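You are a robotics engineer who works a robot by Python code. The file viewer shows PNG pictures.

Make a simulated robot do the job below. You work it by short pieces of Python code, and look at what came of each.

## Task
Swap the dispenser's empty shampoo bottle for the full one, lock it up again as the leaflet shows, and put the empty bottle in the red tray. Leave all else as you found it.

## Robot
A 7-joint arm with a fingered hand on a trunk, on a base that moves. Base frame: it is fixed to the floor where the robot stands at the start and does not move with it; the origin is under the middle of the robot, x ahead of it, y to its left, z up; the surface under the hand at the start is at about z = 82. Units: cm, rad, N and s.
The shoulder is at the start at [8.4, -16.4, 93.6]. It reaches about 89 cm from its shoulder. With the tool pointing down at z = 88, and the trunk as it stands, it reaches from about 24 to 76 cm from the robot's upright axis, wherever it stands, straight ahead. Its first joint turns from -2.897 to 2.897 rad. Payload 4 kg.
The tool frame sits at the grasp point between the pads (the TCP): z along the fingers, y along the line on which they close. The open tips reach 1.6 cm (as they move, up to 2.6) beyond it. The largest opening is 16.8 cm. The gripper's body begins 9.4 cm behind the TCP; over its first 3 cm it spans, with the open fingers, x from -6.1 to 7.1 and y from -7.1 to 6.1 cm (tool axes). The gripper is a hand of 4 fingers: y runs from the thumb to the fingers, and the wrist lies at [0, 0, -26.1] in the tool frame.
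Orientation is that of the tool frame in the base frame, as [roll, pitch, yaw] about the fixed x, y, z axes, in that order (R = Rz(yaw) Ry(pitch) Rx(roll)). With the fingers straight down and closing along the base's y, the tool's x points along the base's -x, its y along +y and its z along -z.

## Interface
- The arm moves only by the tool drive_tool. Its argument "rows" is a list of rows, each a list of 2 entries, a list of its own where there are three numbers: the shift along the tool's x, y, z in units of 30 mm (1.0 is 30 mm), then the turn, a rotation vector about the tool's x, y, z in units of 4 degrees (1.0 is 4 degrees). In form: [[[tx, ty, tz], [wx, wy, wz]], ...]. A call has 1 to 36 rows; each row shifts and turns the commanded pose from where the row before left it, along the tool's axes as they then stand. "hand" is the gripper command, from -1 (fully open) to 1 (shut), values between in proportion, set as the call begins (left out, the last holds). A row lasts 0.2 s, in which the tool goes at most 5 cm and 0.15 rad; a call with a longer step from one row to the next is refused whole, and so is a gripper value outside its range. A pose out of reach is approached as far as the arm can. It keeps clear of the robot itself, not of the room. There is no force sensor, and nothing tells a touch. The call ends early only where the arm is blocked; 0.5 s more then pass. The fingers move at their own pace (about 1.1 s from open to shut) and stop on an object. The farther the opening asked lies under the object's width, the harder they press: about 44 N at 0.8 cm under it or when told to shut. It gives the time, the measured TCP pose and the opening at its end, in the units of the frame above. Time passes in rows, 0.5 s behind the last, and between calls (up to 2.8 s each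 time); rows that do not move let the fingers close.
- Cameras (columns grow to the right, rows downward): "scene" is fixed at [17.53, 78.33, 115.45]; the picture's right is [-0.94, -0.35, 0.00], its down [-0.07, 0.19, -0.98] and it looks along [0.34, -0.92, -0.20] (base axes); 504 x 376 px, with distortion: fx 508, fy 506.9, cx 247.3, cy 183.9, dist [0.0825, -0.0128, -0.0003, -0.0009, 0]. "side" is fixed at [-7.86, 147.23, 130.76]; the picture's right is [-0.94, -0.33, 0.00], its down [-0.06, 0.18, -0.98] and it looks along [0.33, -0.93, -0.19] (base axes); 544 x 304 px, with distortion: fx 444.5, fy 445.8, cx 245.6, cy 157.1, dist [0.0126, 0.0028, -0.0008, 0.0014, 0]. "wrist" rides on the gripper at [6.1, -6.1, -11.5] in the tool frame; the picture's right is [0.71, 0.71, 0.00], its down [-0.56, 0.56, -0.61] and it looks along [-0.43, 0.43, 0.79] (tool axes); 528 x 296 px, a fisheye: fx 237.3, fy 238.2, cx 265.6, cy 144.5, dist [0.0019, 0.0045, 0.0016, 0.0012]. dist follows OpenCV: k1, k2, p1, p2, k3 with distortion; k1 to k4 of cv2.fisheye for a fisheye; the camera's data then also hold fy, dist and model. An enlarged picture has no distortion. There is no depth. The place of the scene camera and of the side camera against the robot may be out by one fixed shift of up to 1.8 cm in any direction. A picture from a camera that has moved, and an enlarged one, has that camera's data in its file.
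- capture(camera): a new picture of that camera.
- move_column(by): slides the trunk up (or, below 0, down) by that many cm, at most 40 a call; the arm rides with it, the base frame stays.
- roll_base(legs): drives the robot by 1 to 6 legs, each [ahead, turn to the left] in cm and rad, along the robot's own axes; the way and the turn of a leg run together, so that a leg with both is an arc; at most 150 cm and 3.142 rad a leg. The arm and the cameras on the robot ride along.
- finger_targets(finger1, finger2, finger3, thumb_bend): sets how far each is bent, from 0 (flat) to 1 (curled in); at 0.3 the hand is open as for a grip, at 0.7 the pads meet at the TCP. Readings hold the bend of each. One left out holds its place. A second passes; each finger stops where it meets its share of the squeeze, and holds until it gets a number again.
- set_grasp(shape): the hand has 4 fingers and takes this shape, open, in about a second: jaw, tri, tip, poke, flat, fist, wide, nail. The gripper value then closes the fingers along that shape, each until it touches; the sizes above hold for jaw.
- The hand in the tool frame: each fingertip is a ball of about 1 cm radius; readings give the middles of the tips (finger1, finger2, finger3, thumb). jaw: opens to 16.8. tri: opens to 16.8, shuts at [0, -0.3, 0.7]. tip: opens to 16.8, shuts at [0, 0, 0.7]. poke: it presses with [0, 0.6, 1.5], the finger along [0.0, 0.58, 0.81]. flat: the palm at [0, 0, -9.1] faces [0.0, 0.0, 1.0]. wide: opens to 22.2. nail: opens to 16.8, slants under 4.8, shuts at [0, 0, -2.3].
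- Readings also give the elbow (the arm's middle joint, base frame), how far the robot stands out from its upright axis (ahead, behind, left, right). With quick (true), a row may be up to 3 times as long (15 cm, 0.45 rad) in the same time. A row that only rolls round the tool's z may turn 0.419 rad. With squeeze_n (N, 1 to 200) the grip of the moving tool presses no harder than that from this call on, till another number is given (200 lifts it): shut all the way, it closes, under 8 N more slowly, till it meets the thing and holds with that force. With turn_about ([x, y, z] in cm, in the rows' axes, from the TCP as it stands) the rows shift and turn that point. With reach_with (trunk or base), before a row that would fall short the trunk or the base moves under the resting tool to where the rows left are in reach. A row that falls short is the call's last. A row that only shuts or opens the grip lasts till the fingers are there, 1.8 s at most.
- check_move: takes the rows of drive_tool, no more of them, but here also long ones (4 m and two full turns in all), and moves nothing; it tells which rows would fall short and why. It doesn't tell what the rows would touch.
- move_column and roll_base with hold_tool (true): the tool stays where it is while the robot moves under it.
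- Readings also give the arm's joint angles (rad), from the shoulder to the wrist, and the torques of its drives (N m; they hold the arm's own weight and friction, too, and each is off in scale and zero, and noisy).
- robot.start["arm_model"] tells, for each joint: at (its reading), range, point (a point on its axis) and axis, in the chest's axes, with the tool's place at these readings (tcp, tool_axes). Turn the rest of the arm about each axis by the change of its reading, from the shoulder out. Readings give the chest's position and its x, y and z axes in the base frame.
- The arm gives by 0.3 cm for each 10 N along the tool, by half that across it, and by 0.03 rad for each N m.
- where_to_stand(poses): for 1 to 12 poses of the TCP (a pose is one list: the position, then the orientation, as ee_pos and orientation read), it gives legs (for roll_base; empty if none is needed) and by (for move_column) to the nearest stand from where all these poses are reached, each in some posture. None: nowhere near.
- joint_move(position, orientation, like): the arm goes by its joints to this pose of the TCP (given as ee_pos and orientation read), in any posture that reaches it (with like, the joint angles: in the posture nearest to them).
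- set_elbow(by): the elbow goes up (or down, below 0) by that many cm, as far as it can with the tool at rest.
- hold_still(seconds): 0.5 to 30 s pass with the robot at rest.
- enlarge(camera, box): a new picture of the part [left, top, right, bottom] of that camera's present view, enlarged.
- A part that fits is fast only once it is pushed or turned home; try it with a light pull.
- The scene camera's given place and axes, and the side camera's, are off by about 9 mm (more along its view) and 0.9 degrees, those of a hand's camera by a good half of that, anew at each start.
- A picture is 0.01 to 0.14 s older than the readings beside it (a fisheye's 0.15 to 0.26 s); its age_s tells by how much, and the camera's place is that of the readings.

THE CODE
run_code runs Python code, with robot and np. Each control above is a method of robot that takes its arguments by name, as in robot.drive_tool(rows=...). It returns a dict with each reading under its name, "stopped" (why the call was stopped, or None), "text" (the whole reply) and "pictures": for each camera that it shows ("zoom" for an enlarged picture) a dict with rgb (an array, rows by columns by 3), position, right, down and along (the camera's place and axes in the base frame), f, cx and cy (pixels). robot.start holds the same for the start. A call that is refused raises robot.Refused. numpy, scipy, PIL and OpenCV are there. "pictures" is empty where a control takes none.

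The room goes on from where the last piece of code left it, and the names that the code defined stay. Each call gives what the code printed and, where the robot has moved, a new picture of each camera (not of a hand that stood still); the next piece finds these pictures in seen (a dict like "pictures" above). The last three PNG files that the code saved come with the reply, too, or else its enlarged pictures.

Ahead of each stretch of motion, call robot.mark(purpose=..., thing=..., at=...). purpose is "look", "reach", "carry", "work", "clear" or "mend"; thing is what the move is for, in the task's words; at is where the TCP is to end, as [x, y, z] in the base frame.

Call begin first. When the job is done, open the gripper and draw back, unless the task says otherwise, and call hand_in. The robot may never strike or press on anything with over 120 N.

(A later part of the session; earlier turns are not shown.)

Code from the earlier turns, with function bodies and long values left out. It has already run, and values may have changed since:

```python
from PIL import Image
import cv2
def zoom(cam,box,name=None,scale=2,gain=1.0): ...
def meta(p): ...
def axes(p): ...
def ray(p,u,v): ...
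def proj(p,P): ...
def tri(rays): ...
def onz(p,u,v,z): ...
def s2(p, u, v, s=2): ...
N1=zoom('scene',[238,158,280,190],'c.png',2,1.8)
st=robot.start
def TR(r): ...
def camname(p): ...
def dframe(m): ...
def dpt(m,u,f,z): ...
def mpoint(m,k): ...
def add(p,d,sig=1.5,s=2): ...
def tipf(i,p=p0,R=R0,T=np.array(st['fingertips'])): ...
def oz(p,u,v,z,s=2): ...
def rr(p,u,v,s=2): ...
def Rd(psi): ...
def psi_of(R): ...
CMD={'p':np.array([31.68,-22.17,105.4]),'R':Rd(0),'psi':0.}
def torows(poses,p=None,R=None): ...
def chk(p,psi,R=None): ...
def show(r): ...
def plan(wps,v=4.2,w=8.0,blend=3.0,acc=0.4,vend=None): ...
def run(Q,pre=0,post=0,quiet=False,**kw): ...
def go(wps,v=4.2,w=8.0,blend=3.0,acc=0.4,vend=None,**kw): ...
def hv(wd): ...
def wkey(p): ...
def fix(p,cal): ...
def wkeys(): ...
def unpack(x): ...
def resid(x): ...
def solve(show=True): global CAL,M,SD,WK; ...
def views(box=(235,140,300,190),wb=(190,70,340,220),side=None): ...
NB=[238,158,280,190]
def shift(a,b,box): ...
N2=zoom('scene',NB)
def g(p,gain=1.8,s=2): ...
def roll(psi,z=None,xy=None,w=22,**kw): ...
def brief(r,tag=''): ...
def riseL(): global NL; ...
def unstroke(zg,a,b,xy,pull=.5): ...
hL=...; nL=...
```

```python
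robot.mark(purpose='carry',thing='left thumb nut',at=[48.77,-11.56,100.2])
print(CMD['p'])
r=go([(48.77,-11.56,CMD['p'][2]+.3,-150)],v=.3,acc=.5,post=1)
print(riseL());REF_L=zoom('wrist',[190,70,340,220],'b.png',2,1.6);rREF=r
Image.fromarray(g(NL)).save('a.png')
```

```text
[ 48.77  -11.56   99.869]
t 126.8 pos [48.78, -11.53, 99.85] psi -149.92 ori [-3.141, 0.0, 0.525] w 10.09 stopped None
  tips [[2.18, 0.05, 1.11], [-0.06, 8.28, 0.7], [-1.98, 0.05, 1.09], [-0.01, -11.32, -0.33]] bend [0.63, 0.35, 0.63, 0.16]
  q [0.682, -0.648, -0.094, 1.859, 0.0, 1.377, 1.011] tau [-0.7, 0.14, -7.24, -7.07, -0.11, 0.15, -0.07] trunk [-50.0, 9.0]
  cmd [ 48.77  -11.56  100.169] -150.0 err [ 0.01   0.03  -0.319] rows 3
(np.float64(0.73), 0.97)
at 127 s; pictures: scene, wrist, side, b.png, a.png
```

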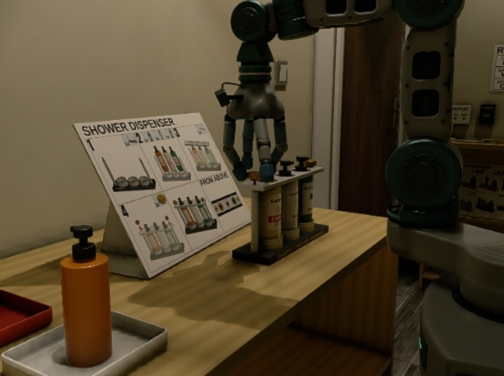

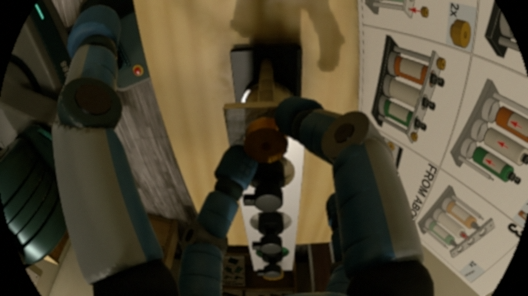

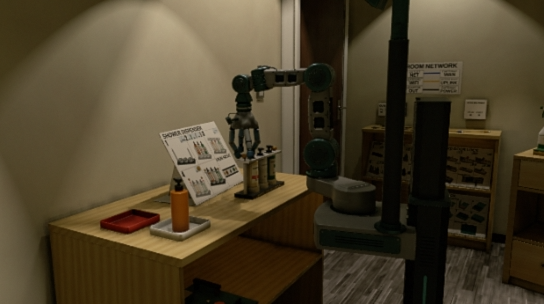

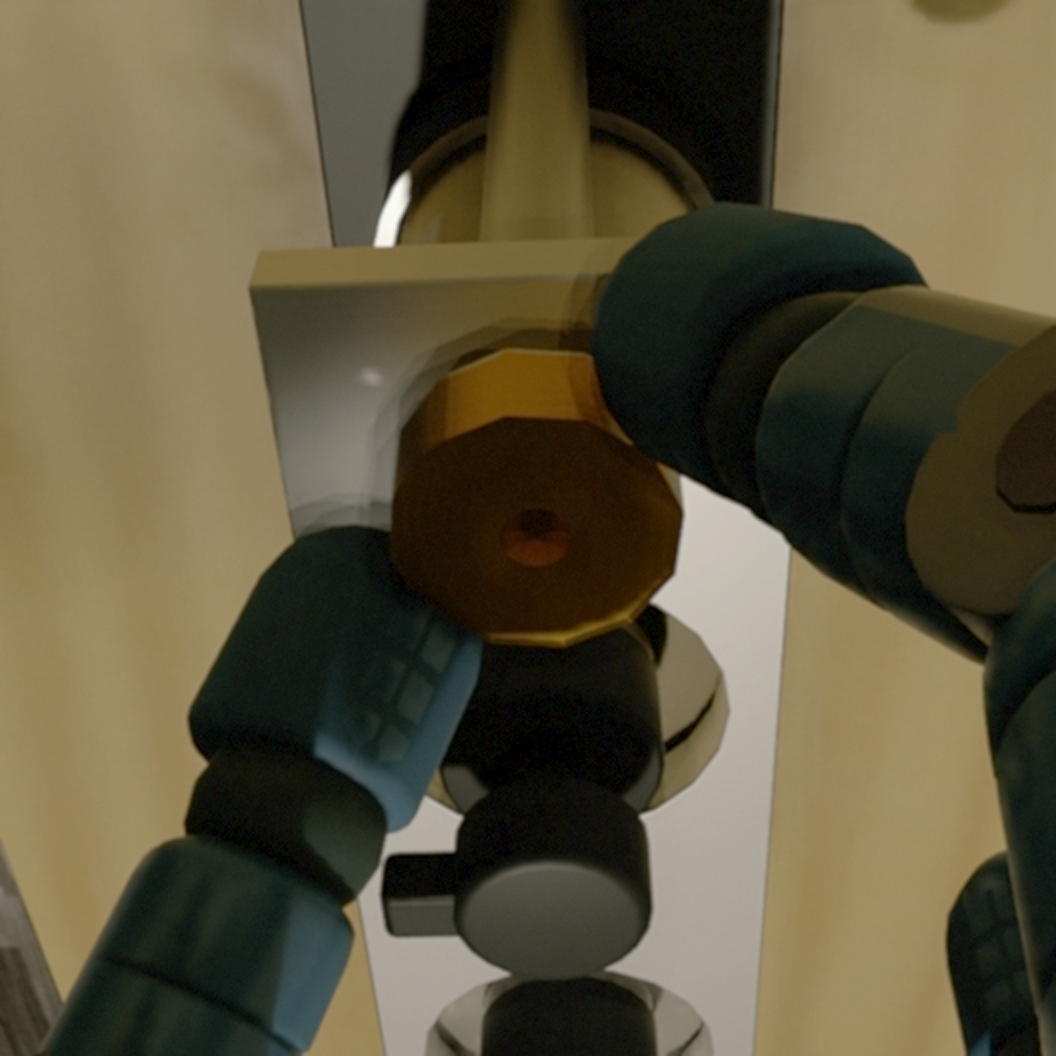

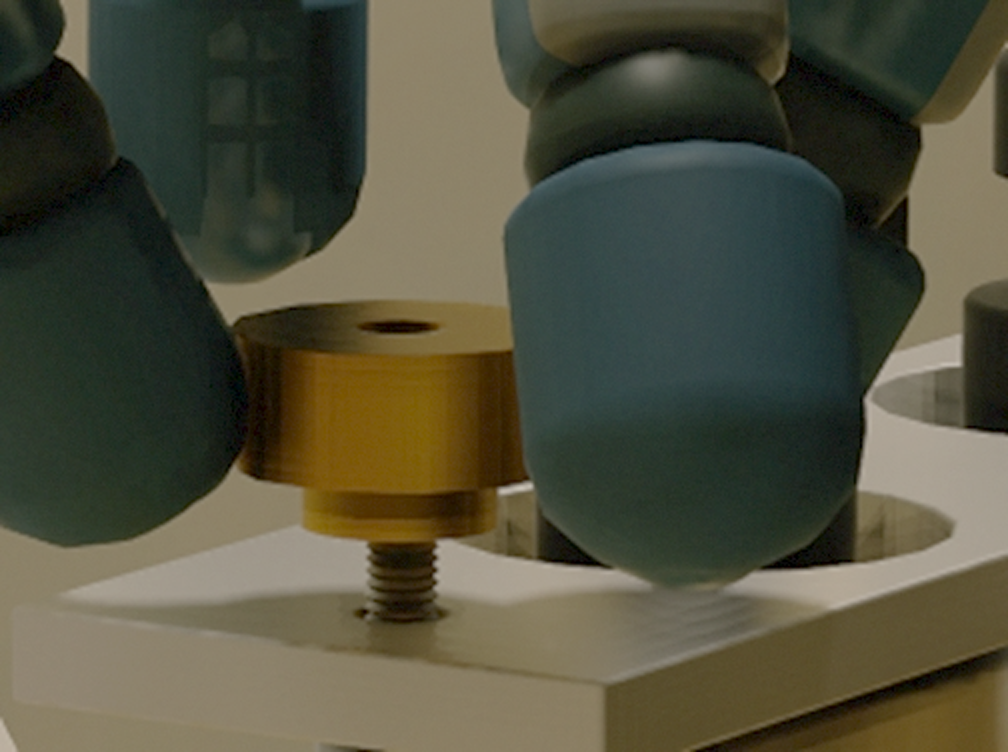

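```python
NLxy=dpt(M,26,-1.5,0)[:2];print(NLxy)
robot.mark(purpose='carry',thing='left thumb nut',at=[*map(float,NLxy),84.2])
r=go([(48.77,-11.56,102.3,-150),(*dpt(M,24.5,-1.3,0)[:2],101.5,-150),(*NLxy,92,-150),(*NLxy,84.85,-150)],v=3.5,acc=.25,vend=.15,blend=4)
def box_at(cam,P,w,h=None):
    c=proj(fix(st['pictures'][cam],CAL),P)[0];h=h or w*376/504
    return [int(c[0]-w/2),int(c[1]-h/2),int(c[0]+w/2),int(c[1]+h/2)]
TLbox=box_at('scene',np.r_[NLxy,83.5],70)
K1=zoom('scene',TLbox,'a.png',2,1.8);K2=zoom('wrist',[190,70,340,220],'b.png',2,1.6)
```

```text
[53.323  1.991]
t 129.8 pos [53.29, 1.89, 84.56] psi -150.03 ori [-3.139, 0.001, 0.523] w 10.1 stopped None
  tips [[2.15, 0.0, 1.11], [-0.06, 8.28, 0.7], [-2.09, -0.07, 1.02], [-0.01, -11.32, -0.33]] bend [0.63, 0.35, 0.63, 0.16]
  q [0.449, -0.723, 0.227, 2.044, 0.0, 0.873, 1.321] tau [-0.98, -0.25, -10.71, -6.02, -0.21, 0.09, -0.05] trunk [-50.0, 9.0]
  cmd [53.323  1.991 84.85 ] -150.0 err [-0.033 -0.101 -0.29 ] rows 13
at 130 s; pictures: scene, wrist, side, a.png, b.png
```

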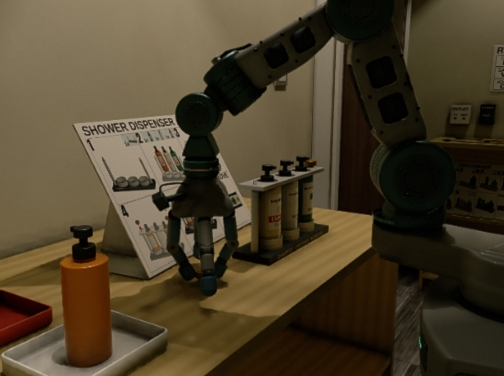

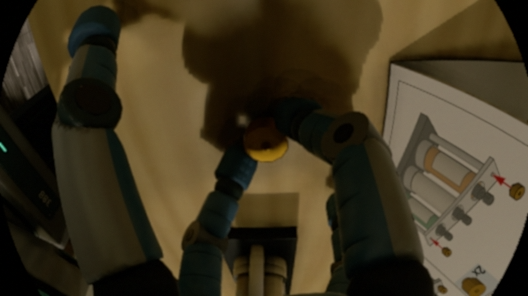

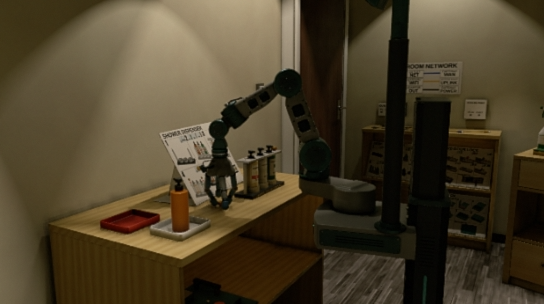

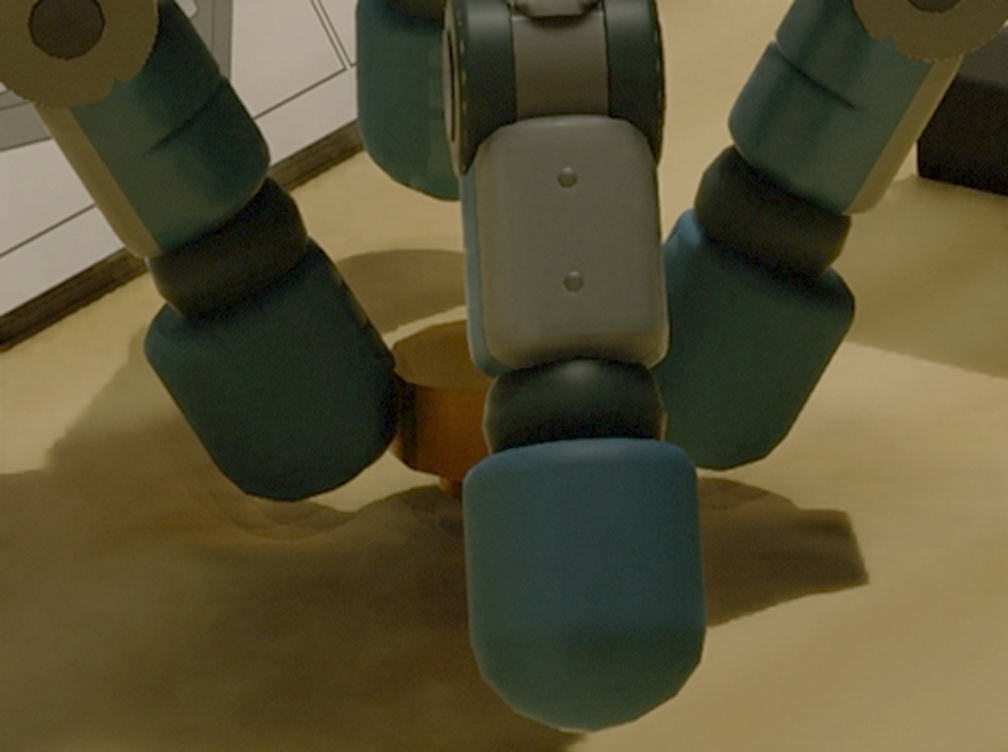

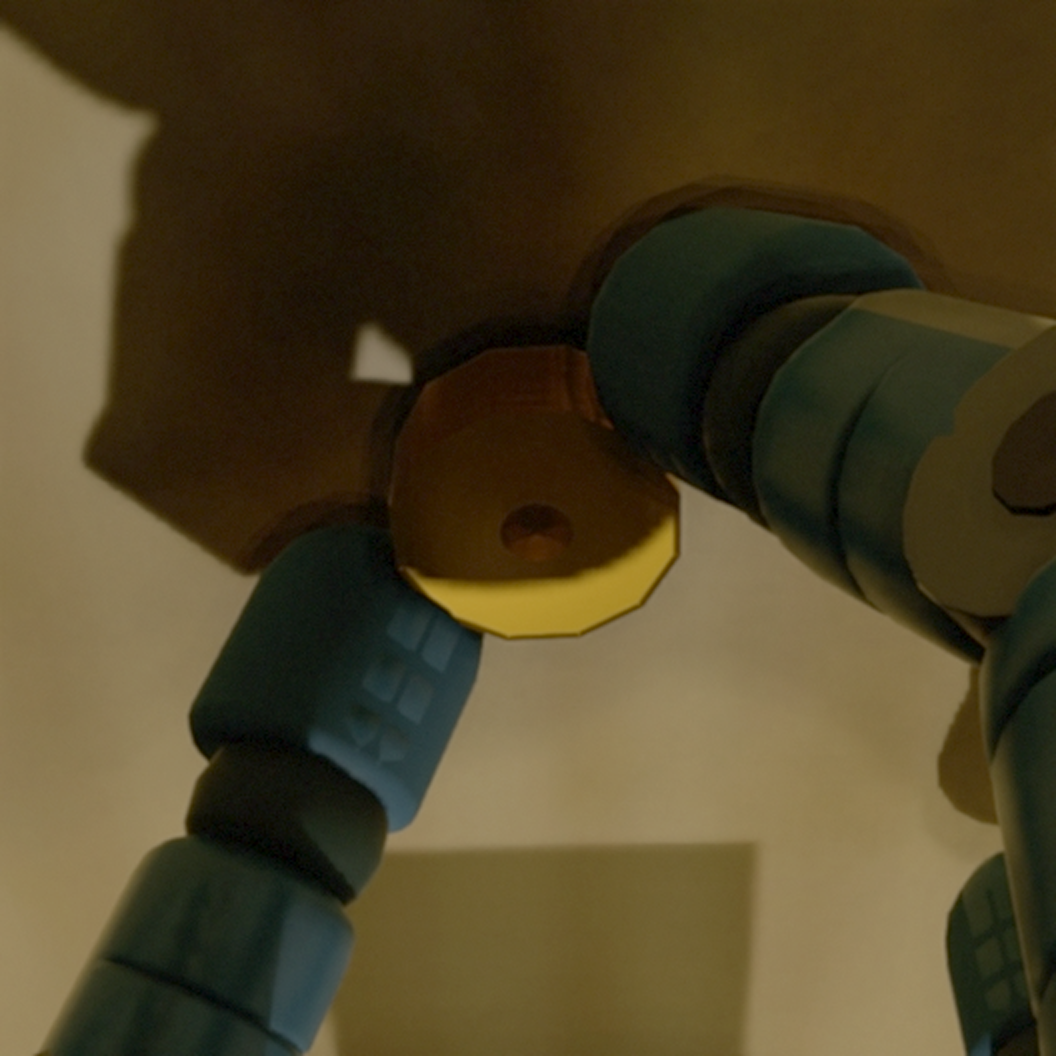

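```python
CMD['p']=CMD['p']+[0,0,-.29]
r=go([(*NLxy,84.15,-150)],v=.3,acc=.5,post=1)
K0=zoom('wrist',[190,70,340,220],'c.png',2,1.6)
robot.mark(purpose='clear',thing='left thumb nut',at=[*map(float,NLxy),84.2])
r=robot.finger_targets(finger1=0.6,finger3=0.6);show(r);rPL=r
K1=zoom('scene',TLbox,'a.png',2,1.8);K2=zoom('wrist',[190,70,340,220],'b.png',2,1.6)
```

```text
t 130.7 pos [53.21, 1.96, 84.27] psi -150.03 ori [-3.139, 0.001, 0.523] w 10.1 stopped None
  tips [[2.15, 0.0, 1.11], [-0.06, 8.28, 0.7], [-2.09, -0.07, 1.02], [-0.01, -11.32, -0.33]] bend [0.63, 0.35, 0.63, 0.16]
  q [0.449, -0.724, 0.232, 2.051, 0.0, 0.86, 1.323] tau [-0.74, -0.59, -10.2, -5.5, -0.2, 0.07, -0.05] trunk [-50.0, 9.0]
  cmd [53.323  1.991 84.15 ] -150.0 err [-0.113 -0.031  0.12 ] rows 4
t 132.0 pos [53.19, 2.0, 84.26] psi -150.03 ori [-3.139, 0.001, 0.523] w 10.32 stopped None
  tips [[3.32, 0.01, 0.99], [-0.06, 8.28, 0.7], [-3.19, -0.01, 0.88], [-0.01, -11.32, -0.33]] bend [0.58, 0.35, 0.59, 0.16]
  q [0.449, -0.724, 0.232, 2.053, 0.0, 0.859, 1.323] tau [-0.48, -0.14, -10.1, -5.95, -0.14, 0.04, -0.09] trunk [-50.0, 9.0]
at 132 s; pictures: scene, wrist, side, c.png, a.png, b.png
```

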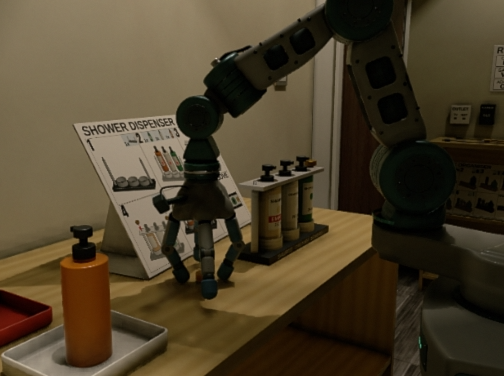

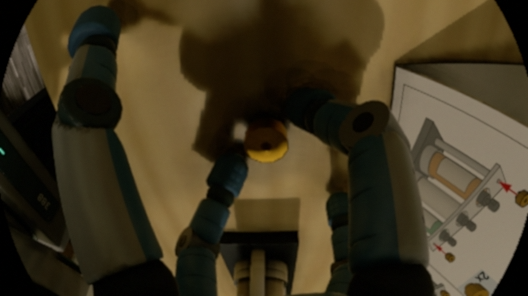

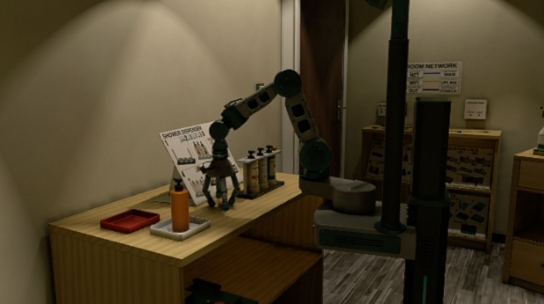

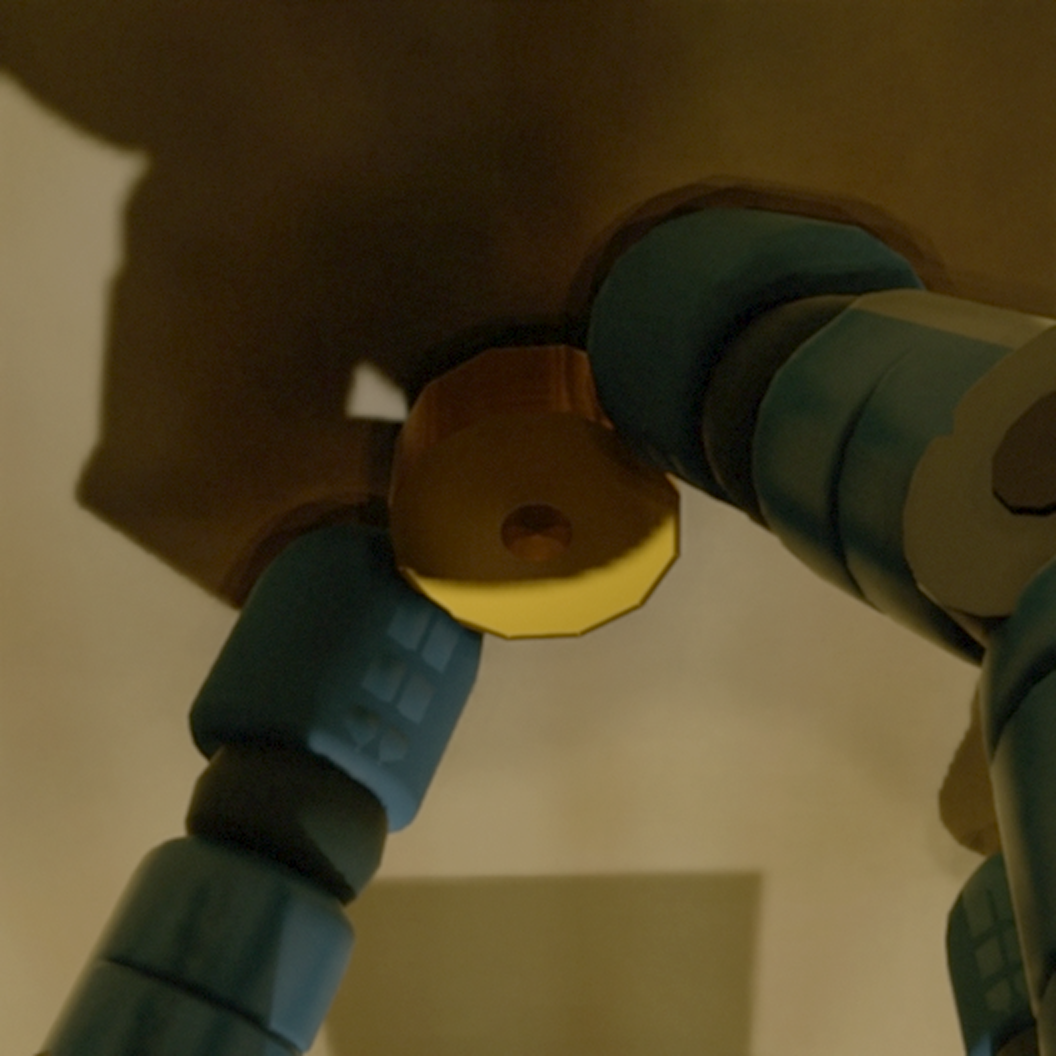

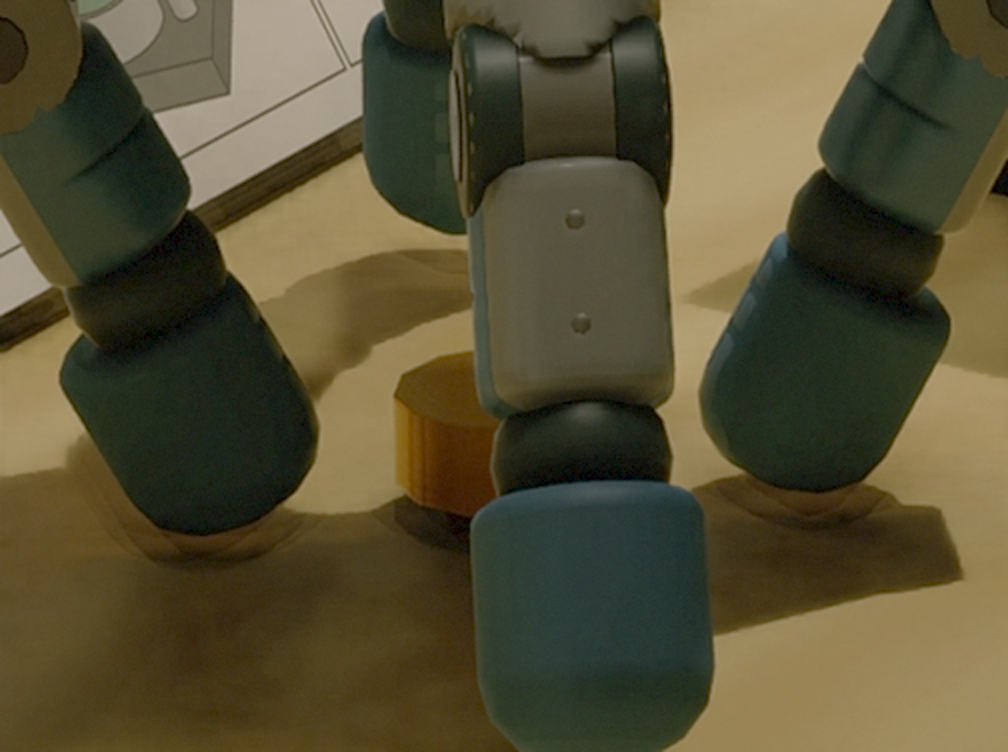

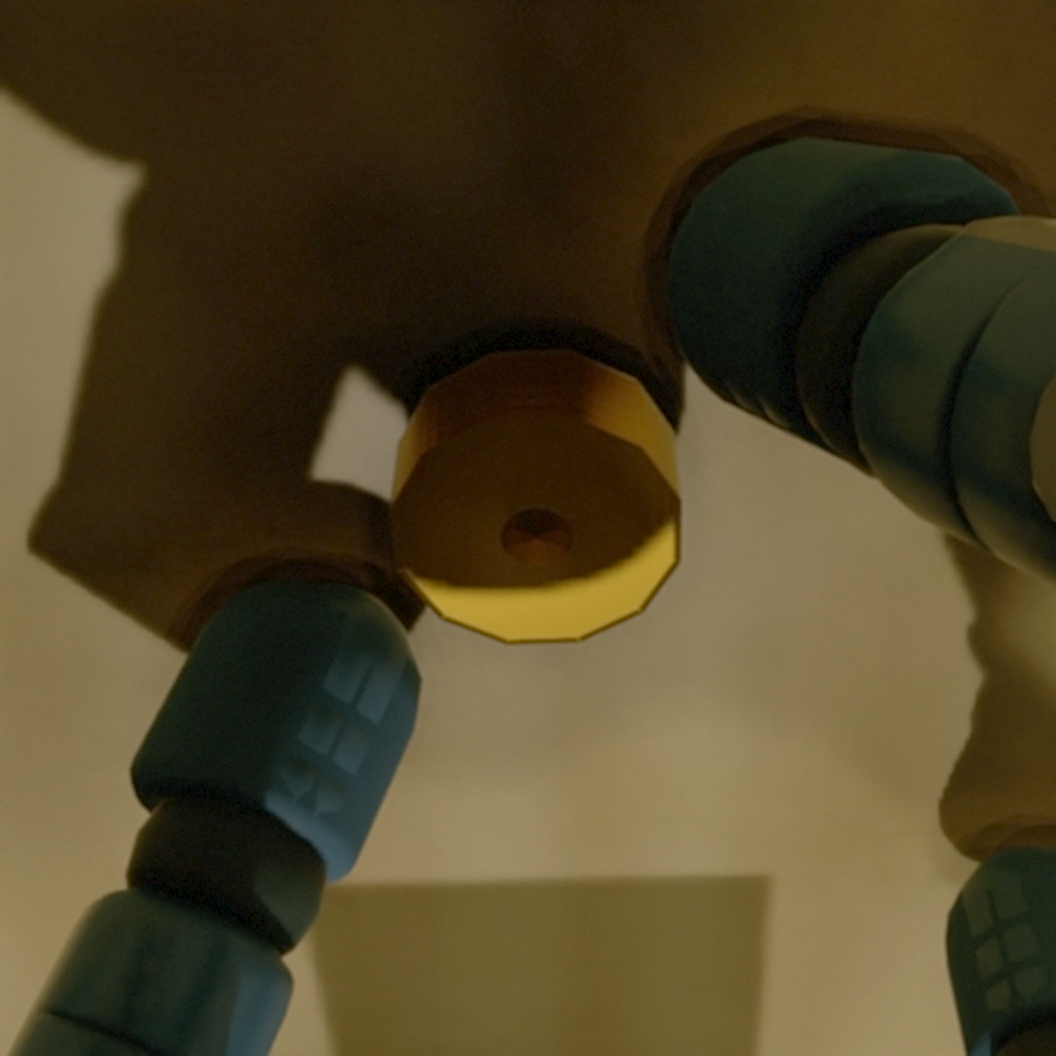

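```python
NLT=K2
q=oz(K2,537,537,M['Z']+1.635);print('nut L on table',q);NLtab=q
NR=mpoint(M,'nut R')
robot.mark(purpose='reach',thing='right thumb nut',at=[float(NR[0]),float(NR[1]),99.0])
r=go([(*NLxy,92,-150),(52.6,-1,104.3,-125),(*NR[:2],104.3,-55.4),(*NR[:2],101.8,-55.4)],v=4,acc=.3,blend=5,post=1)
RB_=[282,140,332,178]
K1=zoom('scene',RB_,'a.png',2,1.8);K2=zoom('wrist',[190,70,340,220],'b.png',2,1.6)
print(proj(fix(K2,CAL),[mpoint(M,k) for k in('nut R','plate FR t','plate BR t','pump 3')])*2+.5)
```

```text
nut L on table [53.145  1.909 83.574]
t 136.1 pos [43.48, -34.55, 101.92] psi -55.15 ori [-3.141, 0.003, 2.179] w 10.24 stopped None
  tips [[3.1, 0.0, 0.65], [-0.06, 8.28, 0.7], [-3.14, 0.03, 0.54], [-0.01, -11.32, -0.33]] bend [0.6, 0.35, 0.6, 0.16]
  q [1.225, -0.698, 0.176, 1.478, 0.04, 1.485, -1.173] tau [-0.9, -0.52, -10.78, -6.68, -0.06, -0.01, -0.11] trunk [-50.0, 9.0]
  cmd [ 43.573 -34.565 101.8  ] -55.4 err [-0.093  0.015  0.12 ] rows 18
[[532.713 392.167]
 [408.128  81.41 ]
 [409.888 499.947]
 [983.07  488.305]]
at 136 s; pictures: scene, wrist, side, a.png, b.png
```

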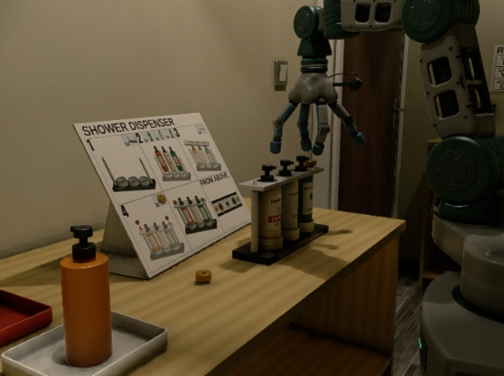

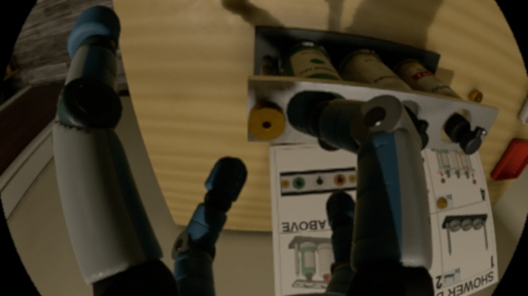

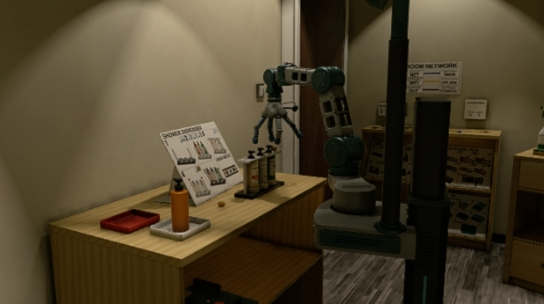

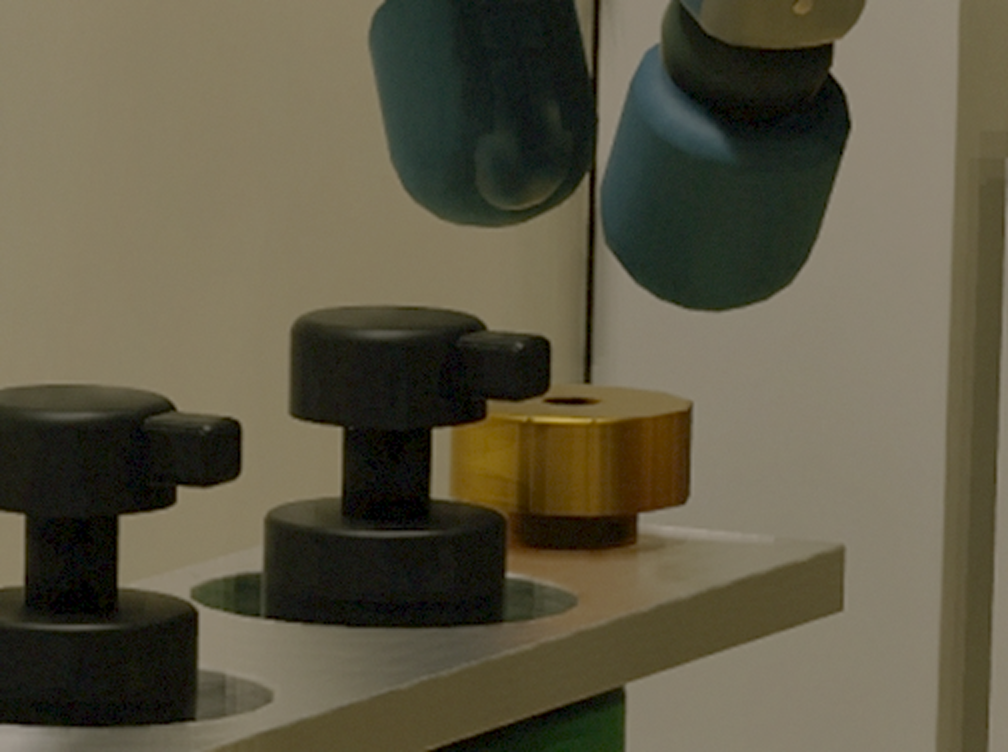

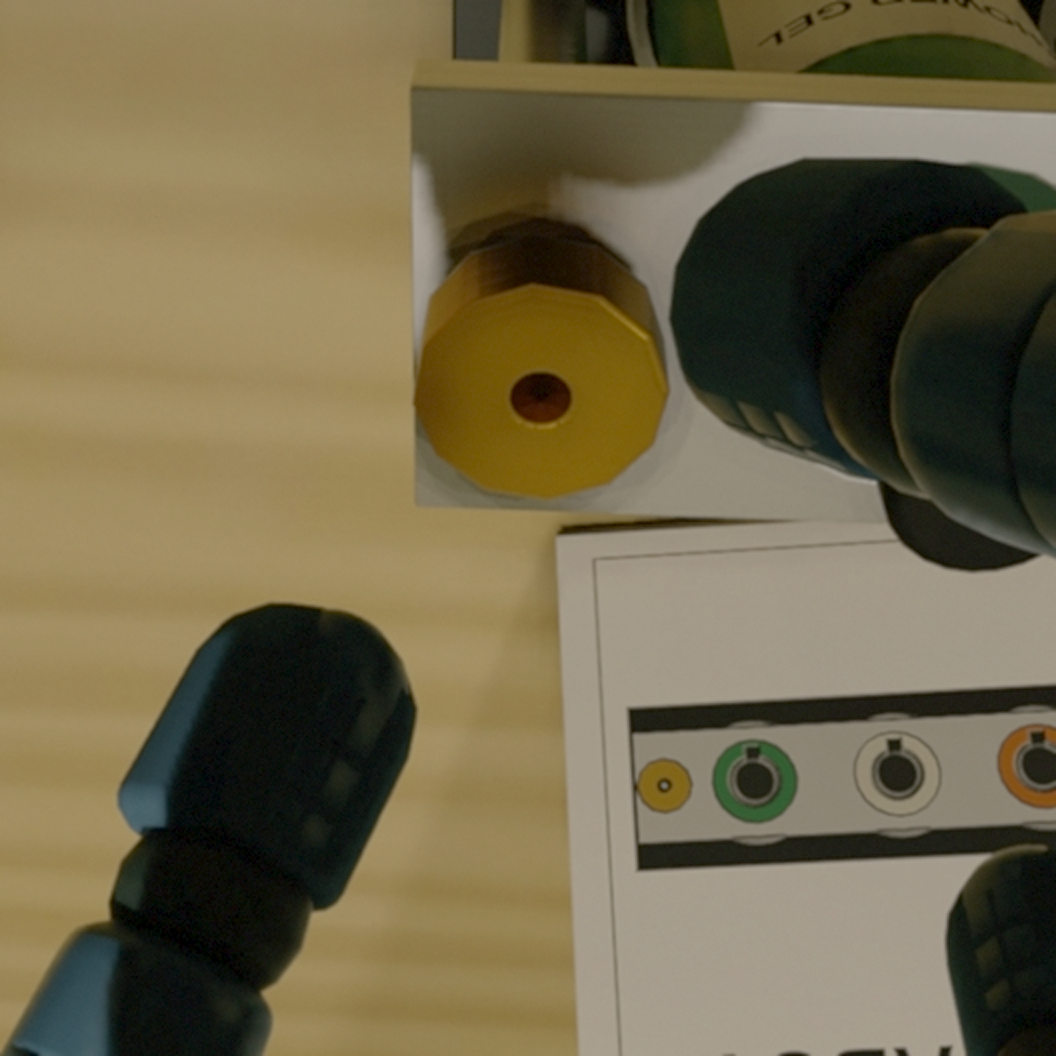

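```python
add(K2,{'nut R':(541,398),'plate FR t':(411,88),'plate FR b':(416,60),'plate BR t':(416,505)},4)
add(K1,{'nut R':(572,401),'plate FR t':(845,546),'plate FR b':(843,609),'pump 3':(388,318)},3)
solve()
NR=mpoint(M,'nut R');NL0=mpoint(M,'nut L');print(NR,NL0)
N3=K1
CMD['p']=CMD['p']+[-.1,0,.11]
r=go([(*NR[:2],98.98,-55.4)],v=1.3,acc=.4,post=1)
K3=zoom('wrist',[190,70,340,220],'c.png',2,1.6)
```

```text
{'X': (46.169, 0.03), 'Y': (-23.034, 0.04), 'Z': (81.939, 0.07), 'yaw': (-0.22, 0.0), 'Lb': (26.83, 0.09), 'Wb': (8.43, 0.04), 'Hb': (1.478, 0.03), 'Lp': (26.524, 0.08), 'Wp': (5.563, 0.02), 'Zp': (14.932, 0.05), 'Tp': (0.754, 0.02), 'Dn': (11.798, 0.04), 'Zn': (16.565, 0.05), 'Db': (7.194, 0.03), 'Zb': (18.021, 0.05), 'fr': (0.22, 0.05)}
{'scene': array([ 0.333, -0.256,  0.53 , -0.007,  0.001, -0.001]), 'side': array([-0.036,  0.315, -0.088, -0.003,  0.003, -0.017]), 'wrist': array([ 0.002, -0.812,  0.294,  0.002,  0.   ,  0.004]), 'shift': array([-0.387, -0.449, -0.155])}
rms 0.596512717138153 []
[ 43.596 -34.548  98.504] [ 48.743 -11.52   98.504]
t 137.2 pos [43.66, -34.52, 98.95] psi -55.27 ori [-3.139, 0.003, 2.177] w 10.24 stopped None
  tips [[3.1, 0.0, 0.65], [-0.06, 8.28, 0.7], [-3.14, 0.03, 0.54], [-0.01, -11.32, -0.33]] bend [0.6, 0.35, 0.6, 0.16]
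  q [1.236, -0.714, 0.19, 1.566, 0.021, 1.388, -1.15] tau [-0.38, -0.49, -11.01, -6.78, -0.19, 0.01, -0.06] trunk [-50.0, 9.0]
  cmd [ 43.596 -34.548  98.98 ] -55.4 err [ 0.064  0.028 -0.03 ] rows 5
at 137 s; pictures: scene, wrist, side, c.png
```

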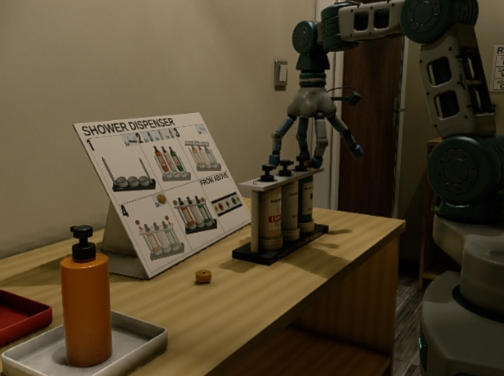

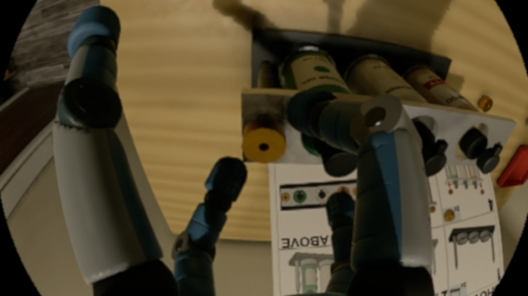

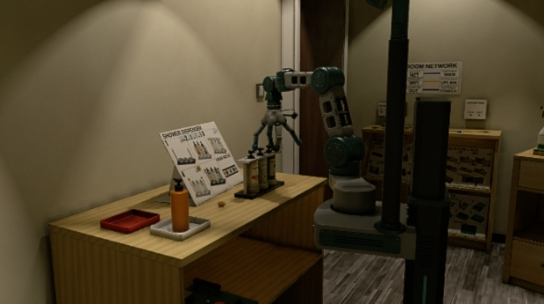

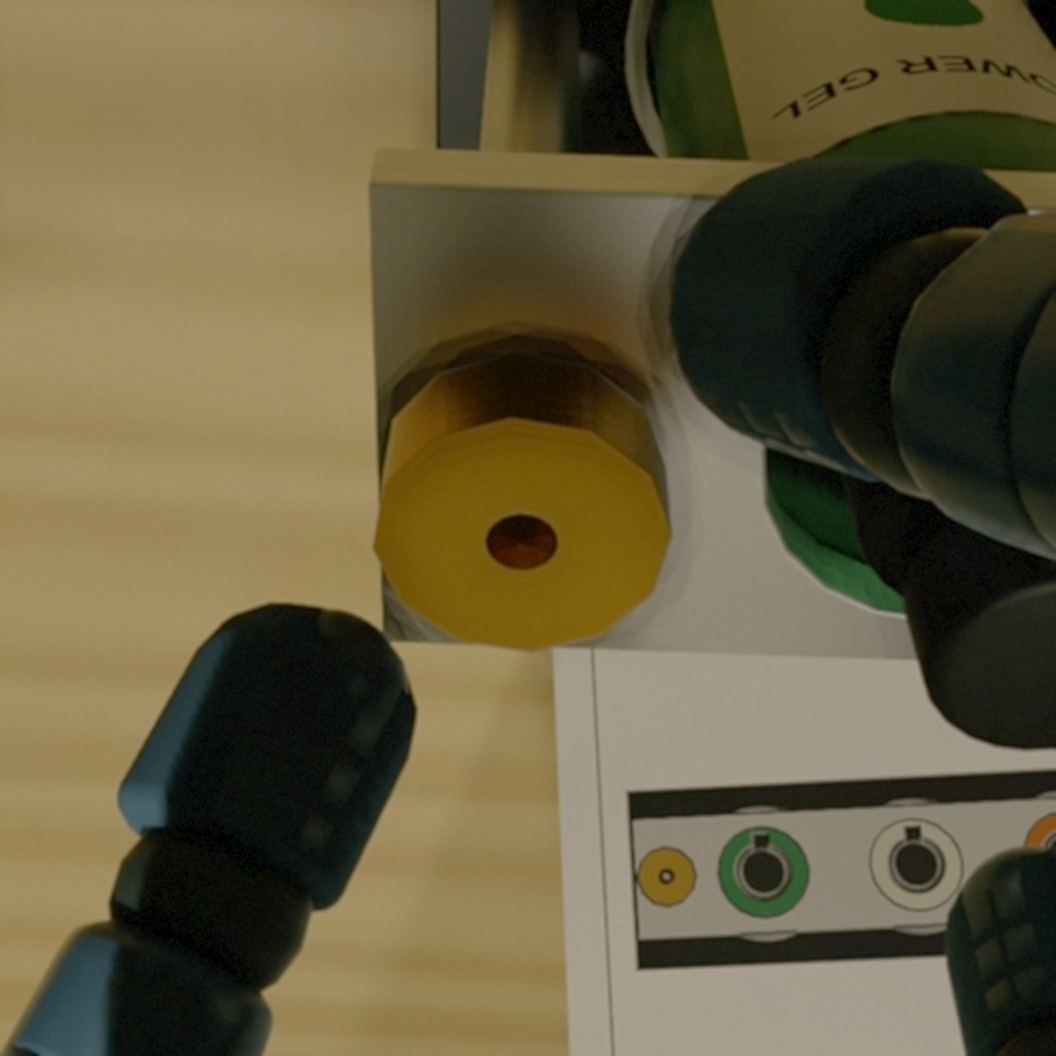

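```python
q=oz(K3,522,541,NR[2]);off=q-np.array(r['ee_pos']);print(q,off)
CMD['p']=CMD['p']-[off[0],off[1],0]   # the hand's true place against the nut
r=go([(*NR[:2],98.98,-55.4)],v=.5,acc=1,quiet=True)
robot.mark(purpose='work',thing='right thumb nut',at=[float(NR[0]),float(NR[1]),99.0])
r=robot.finger_targets(finger1=0.7,finger3=0.7);brief(r,'shut')
r=roll(34.6,99.4,w=12,pre=1);brief(r,'turn')
N4=zoom('scene',RB_,'a.png',2,1.8);K2=zoom('wrist',[190,70,340,220],'b.png',2,1.6);nR=1
```

```text
[ 43.685 -34.591  98.504] [ 0.025 -0.071 -0.446]
shut t 138.9 err [ 0.12 -0.04  0.03] psi -55.3 f1 [2.21 0.95] f3 [-2.17  0.91] tau [-0.58, 0.17, -10.33, -6.74, -0.15, 0.12, -0.07] 
turn t 141.3 err [ 0.16 -0.11 -0.1 ] psi 34.8 f1 [2.16 1.16] f3 [-2.18  1.14] tau [0.06, -0.43, -12.79, -7.56, -0.06, -0.27, -0.13]
at 141 s; pictures: scene, wrist, side, a.png, b.png
```

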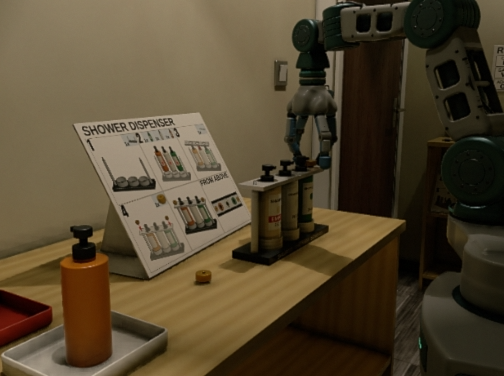

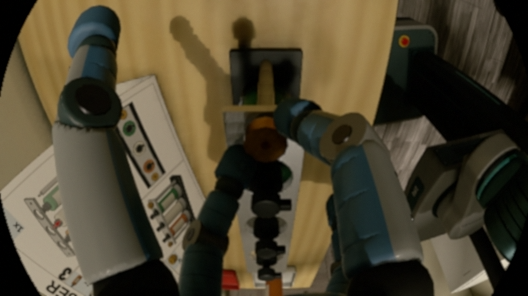

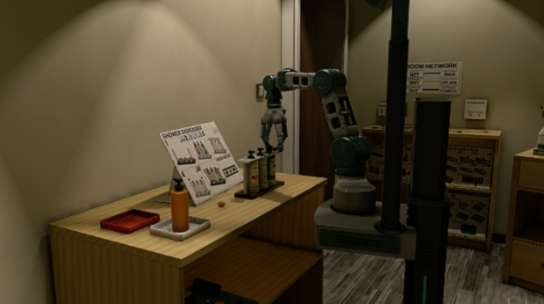

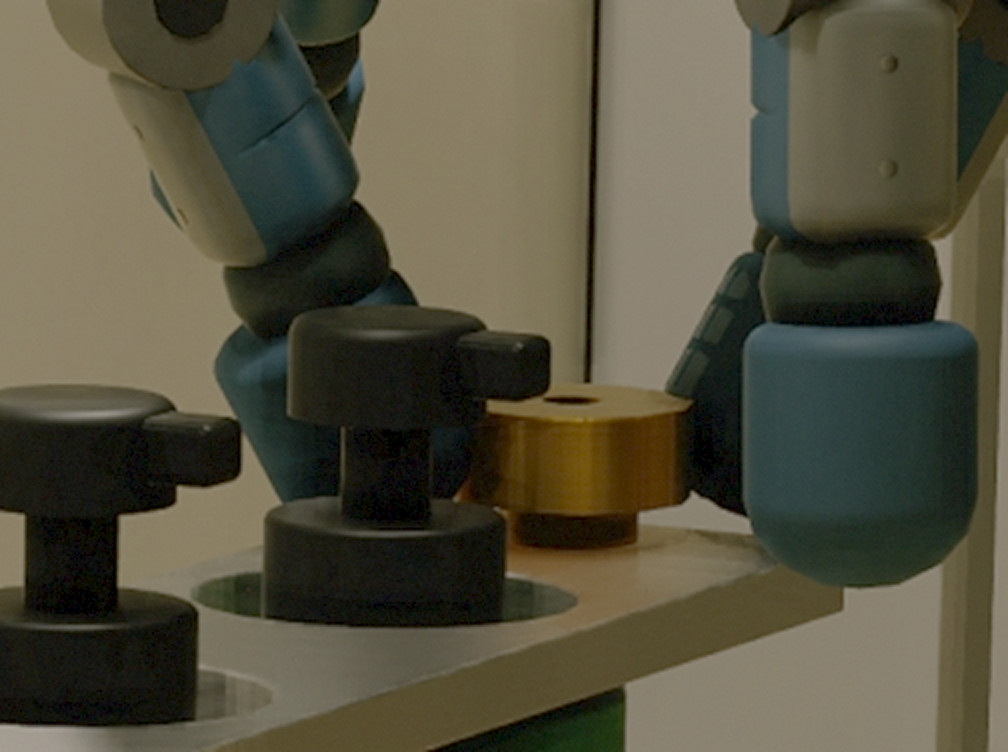

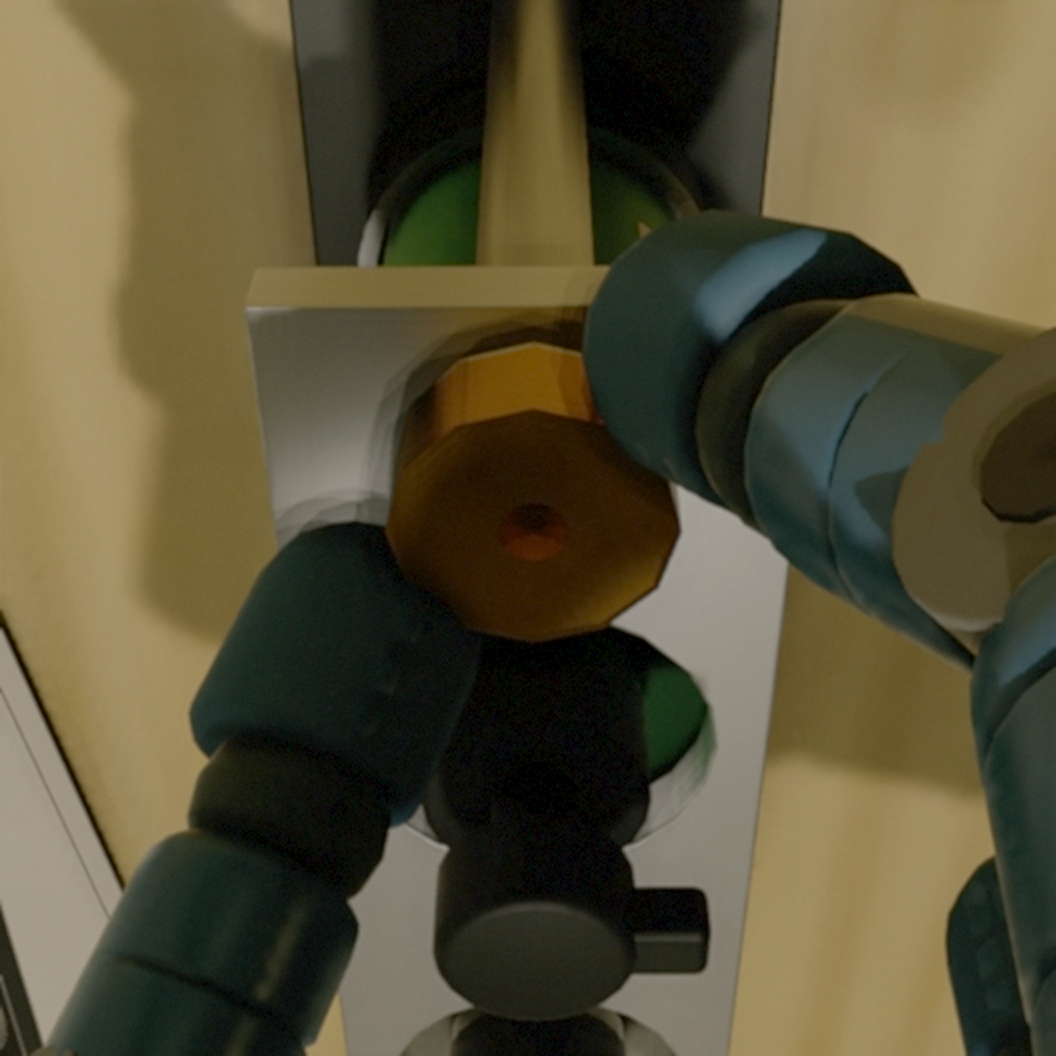

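```python
def riseR():
    global NRp
    NRp=zoom('scene',RB_)
    A=cv2.GaussianBlur(N4['rgb'].astype(np.float32),(0,0),.8);B=cv2.GaussianBlur(NRp['rgb'].astype(np.float32),(0,0),.8)
    T=cv2.resize(A[186:262,282:318],None,fx=1,fy=8,interpolation=cv2.INTER_CUBIC);S=cv2.resize(B[116:272,282:318],None,fx=1,fy=8,interpolation=cv2.INTER_CUBIC)
    res=cv2.matchTemplate(S,T,cv2.TM_CCOEFF_NORMED)[:,0];i=res.argmax()
    return round(0.018+(70-i/8)/(N4['f']/117*.99),3),round(float(res[i]),2)
hR=0.02
def unstroke(zg,a,b,xy,pull=.5,verbose=False):
    robot.finger_targets(finger1=0.61,finger3=0.61)
    r=roll(a,zg,xy)
    r=robot.finger_targets(finger1=0.7,finger3=0.7)
    if verbose:brief(r,'shut')
    r=roll(b,zg+pull,w=18);brief(r,'turn');return r
for i in range(21):
    r=unstroke(98.98+hR,-55.4,34.6,NR[:2],pull=.45 if nR>=15 else .2);nR+=1
    h,q=riseR();print('stroke',nR,'rise',h,q)
    if h-hR>.055 or r['stopped'] or q<.85 or (nR>3 and h<0.012*nR):break
    hR=h
Image.fromarray(g(NRp)).save('a.png');zoom('wrist',[190,70,340,220],'b.png',2,1.6);
```

```text
turn t 146.9 err [ 0.12 -0.09  0.03] psi 34.8 f1 [2.09 1.16] f3 [-2.06  0.97] tau [0.07, -0.34, -10.3, -6.14, -0.1, -0.1, -0.14] 
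stroke 2 rise 0.044 0.99
turn t 152.8 err [ 0.07 -0.19  0.03] psi 34.8 f1 [2.07 1.09] f3 [-2.06  1.09] tau [-0.82, 0.27, -11.36, -7.22, -0.11, 0.02, -0.11] 
stroke 3 rise 0.071 0.99
turn t 158.7 err [ 0.1  -0.   -0.03] psi 34.6 f1 [2.14 1.11] f3 [-2.12  1.13] tau [-0.43, 0.35, -11.51, -6.85, -0.15, -0.2, -0.08] 
stroke 4 rise 0.094 0.99
turn t 164.7 err [ 0.13 -0.11 -0.13] psi 34.7 f1 [2.16 1.13] f3 [-2.06  1.1 ] tau [-0.81, 0.16, -11.27, -7.06, -0.14, 0.06, -0.1] 
stroke 5 rise 0.118 0.99
turn t 170.4 err [ 0.02 -0.06 -0.12] psi 34.9 f1 [2.28 1.08] f3 [-2.08  1.19] tau [-0.48, 0.49, -11.23, -6.98, -0.12, -0.03, -0.07] 
stroke 6 rise 0.144 0.99
turn t 176.2 err [0.11 0.02 0.03] psi 34.8 f1 [2.22 1.09] f3 [-2.08  1.08] tau [0.06, -0.27, -11.21, -7.14, -0.17, -0.03, -0.11] 
stroke 7 rise 0.171 0.99
turn t 181.9 err [ 0.18 -0.09 -0.1 ] psi 34.7 f1 [2.28 1.12] f3 [-2.14  1.06] tau [-0.36, -0.74, -11.76, -7.09, -0.08, -0.56, -0.12] 
stroke 8 rise 0.197 0.99
turn t 187.7 err [ 0.07 -0.02  0.02] psi 34.9 f1 [2.16 1.09] f3 [-2.08  1.08] tau [0.48, -0.16, -11.58, -6.32, 0.0, 0.17, -0.07] 
stroke 9 rise 0.218 0.99
turn t 193.5 err [ 0.12 -0.14 -0.11] psi 34.8 f1 [2.14 1.07] f3 [-2.09  1.11] tau [0.1, -0.51, -11.7, -6.75, -0.03, 0.01, -0.12] 
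stroke 10 rise 0.236 0.98
turn t 199.3 err [-0.01 -0.1  -0.19] psi 34.8 f1 [2.01 1.03] f3 [-2.14  1.12] tau [0.13, -0.28, -11.76, -7.17, -0.18, -0.12, -0.11] 
stroke 11 rise 0.262 0.98
turn t 205.0 err [ 0.08 -0.22 -0.09] psi 34.7 f1 [2.12 1.2 ] f3 [-2.11  1.09] tau [-0.1, -0.43, -11.59, -6.87, -0.05, -0.22, -0.1] 
stroke 12 rise 0.286 0.99
turn t 210.6 err [ 0.13 -0.08 -0.04] psi 34.8 f1 [2.23 1.1 ] f3 [-2.06  1.1 ] tau [0.24, -0.23, -11.75, -7.07, -0.17, -0.17, -0.12] 
stroke 13 rise 0.312 0.99
turn t 216.3 err [-0.03  0.07  0.08] psi 34.8 f1 [2.12 1.01] f3 [-2.22  1.12] tau [-0.1, -0.02, -12.11, -7.0, -0.11, -0.13, -0.06] 
stroke 14 rise 0.338 0.98
turn t 222.0 err [ 0.18 -0.1   0.03] psi 35.0 f1 [2.14 1.1 ] f3 [-2.19  1.11] tau [-0.27, -0.44, -11.58, -7.16, -0.06, -0.04, -0.11] 
stroke 15 rise 0.362 0.98
turn t 227.8 err [ 0.16 -0.14 -0.09] psi 34.8 f1 [2.09 0.99] f3 [-2.02  1.01] tau [-1.01, -0.19, -11.99, -7.3, -0.1, 0.38, -0.12] 
stroke 16 rise 0.377 0.99
turn t 233.5 err [ 0.18 -0.06 -0.18] psi 34.8 f1 [2.27 1.04] f3 [-2.12  1.08] tau [0.0, -0.3, -12.13, -7.83, -0.16, -0.1, -0.12] 
stroke 17 rise 0.4 0.99
turn t 239.3 err [ 0.13 -0.02 -0.07] psi 34.9 f1 [2.11 1.01] f3 [-2.09  1.1 ] tau [-0.46, 0.24, -12.12, -7.3, -0.19, 0.09, -0.04] 
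stroke 18 rise 0.565 0.98
at 239 s; pictures: scene, wrist, side, a.png, b.png
```

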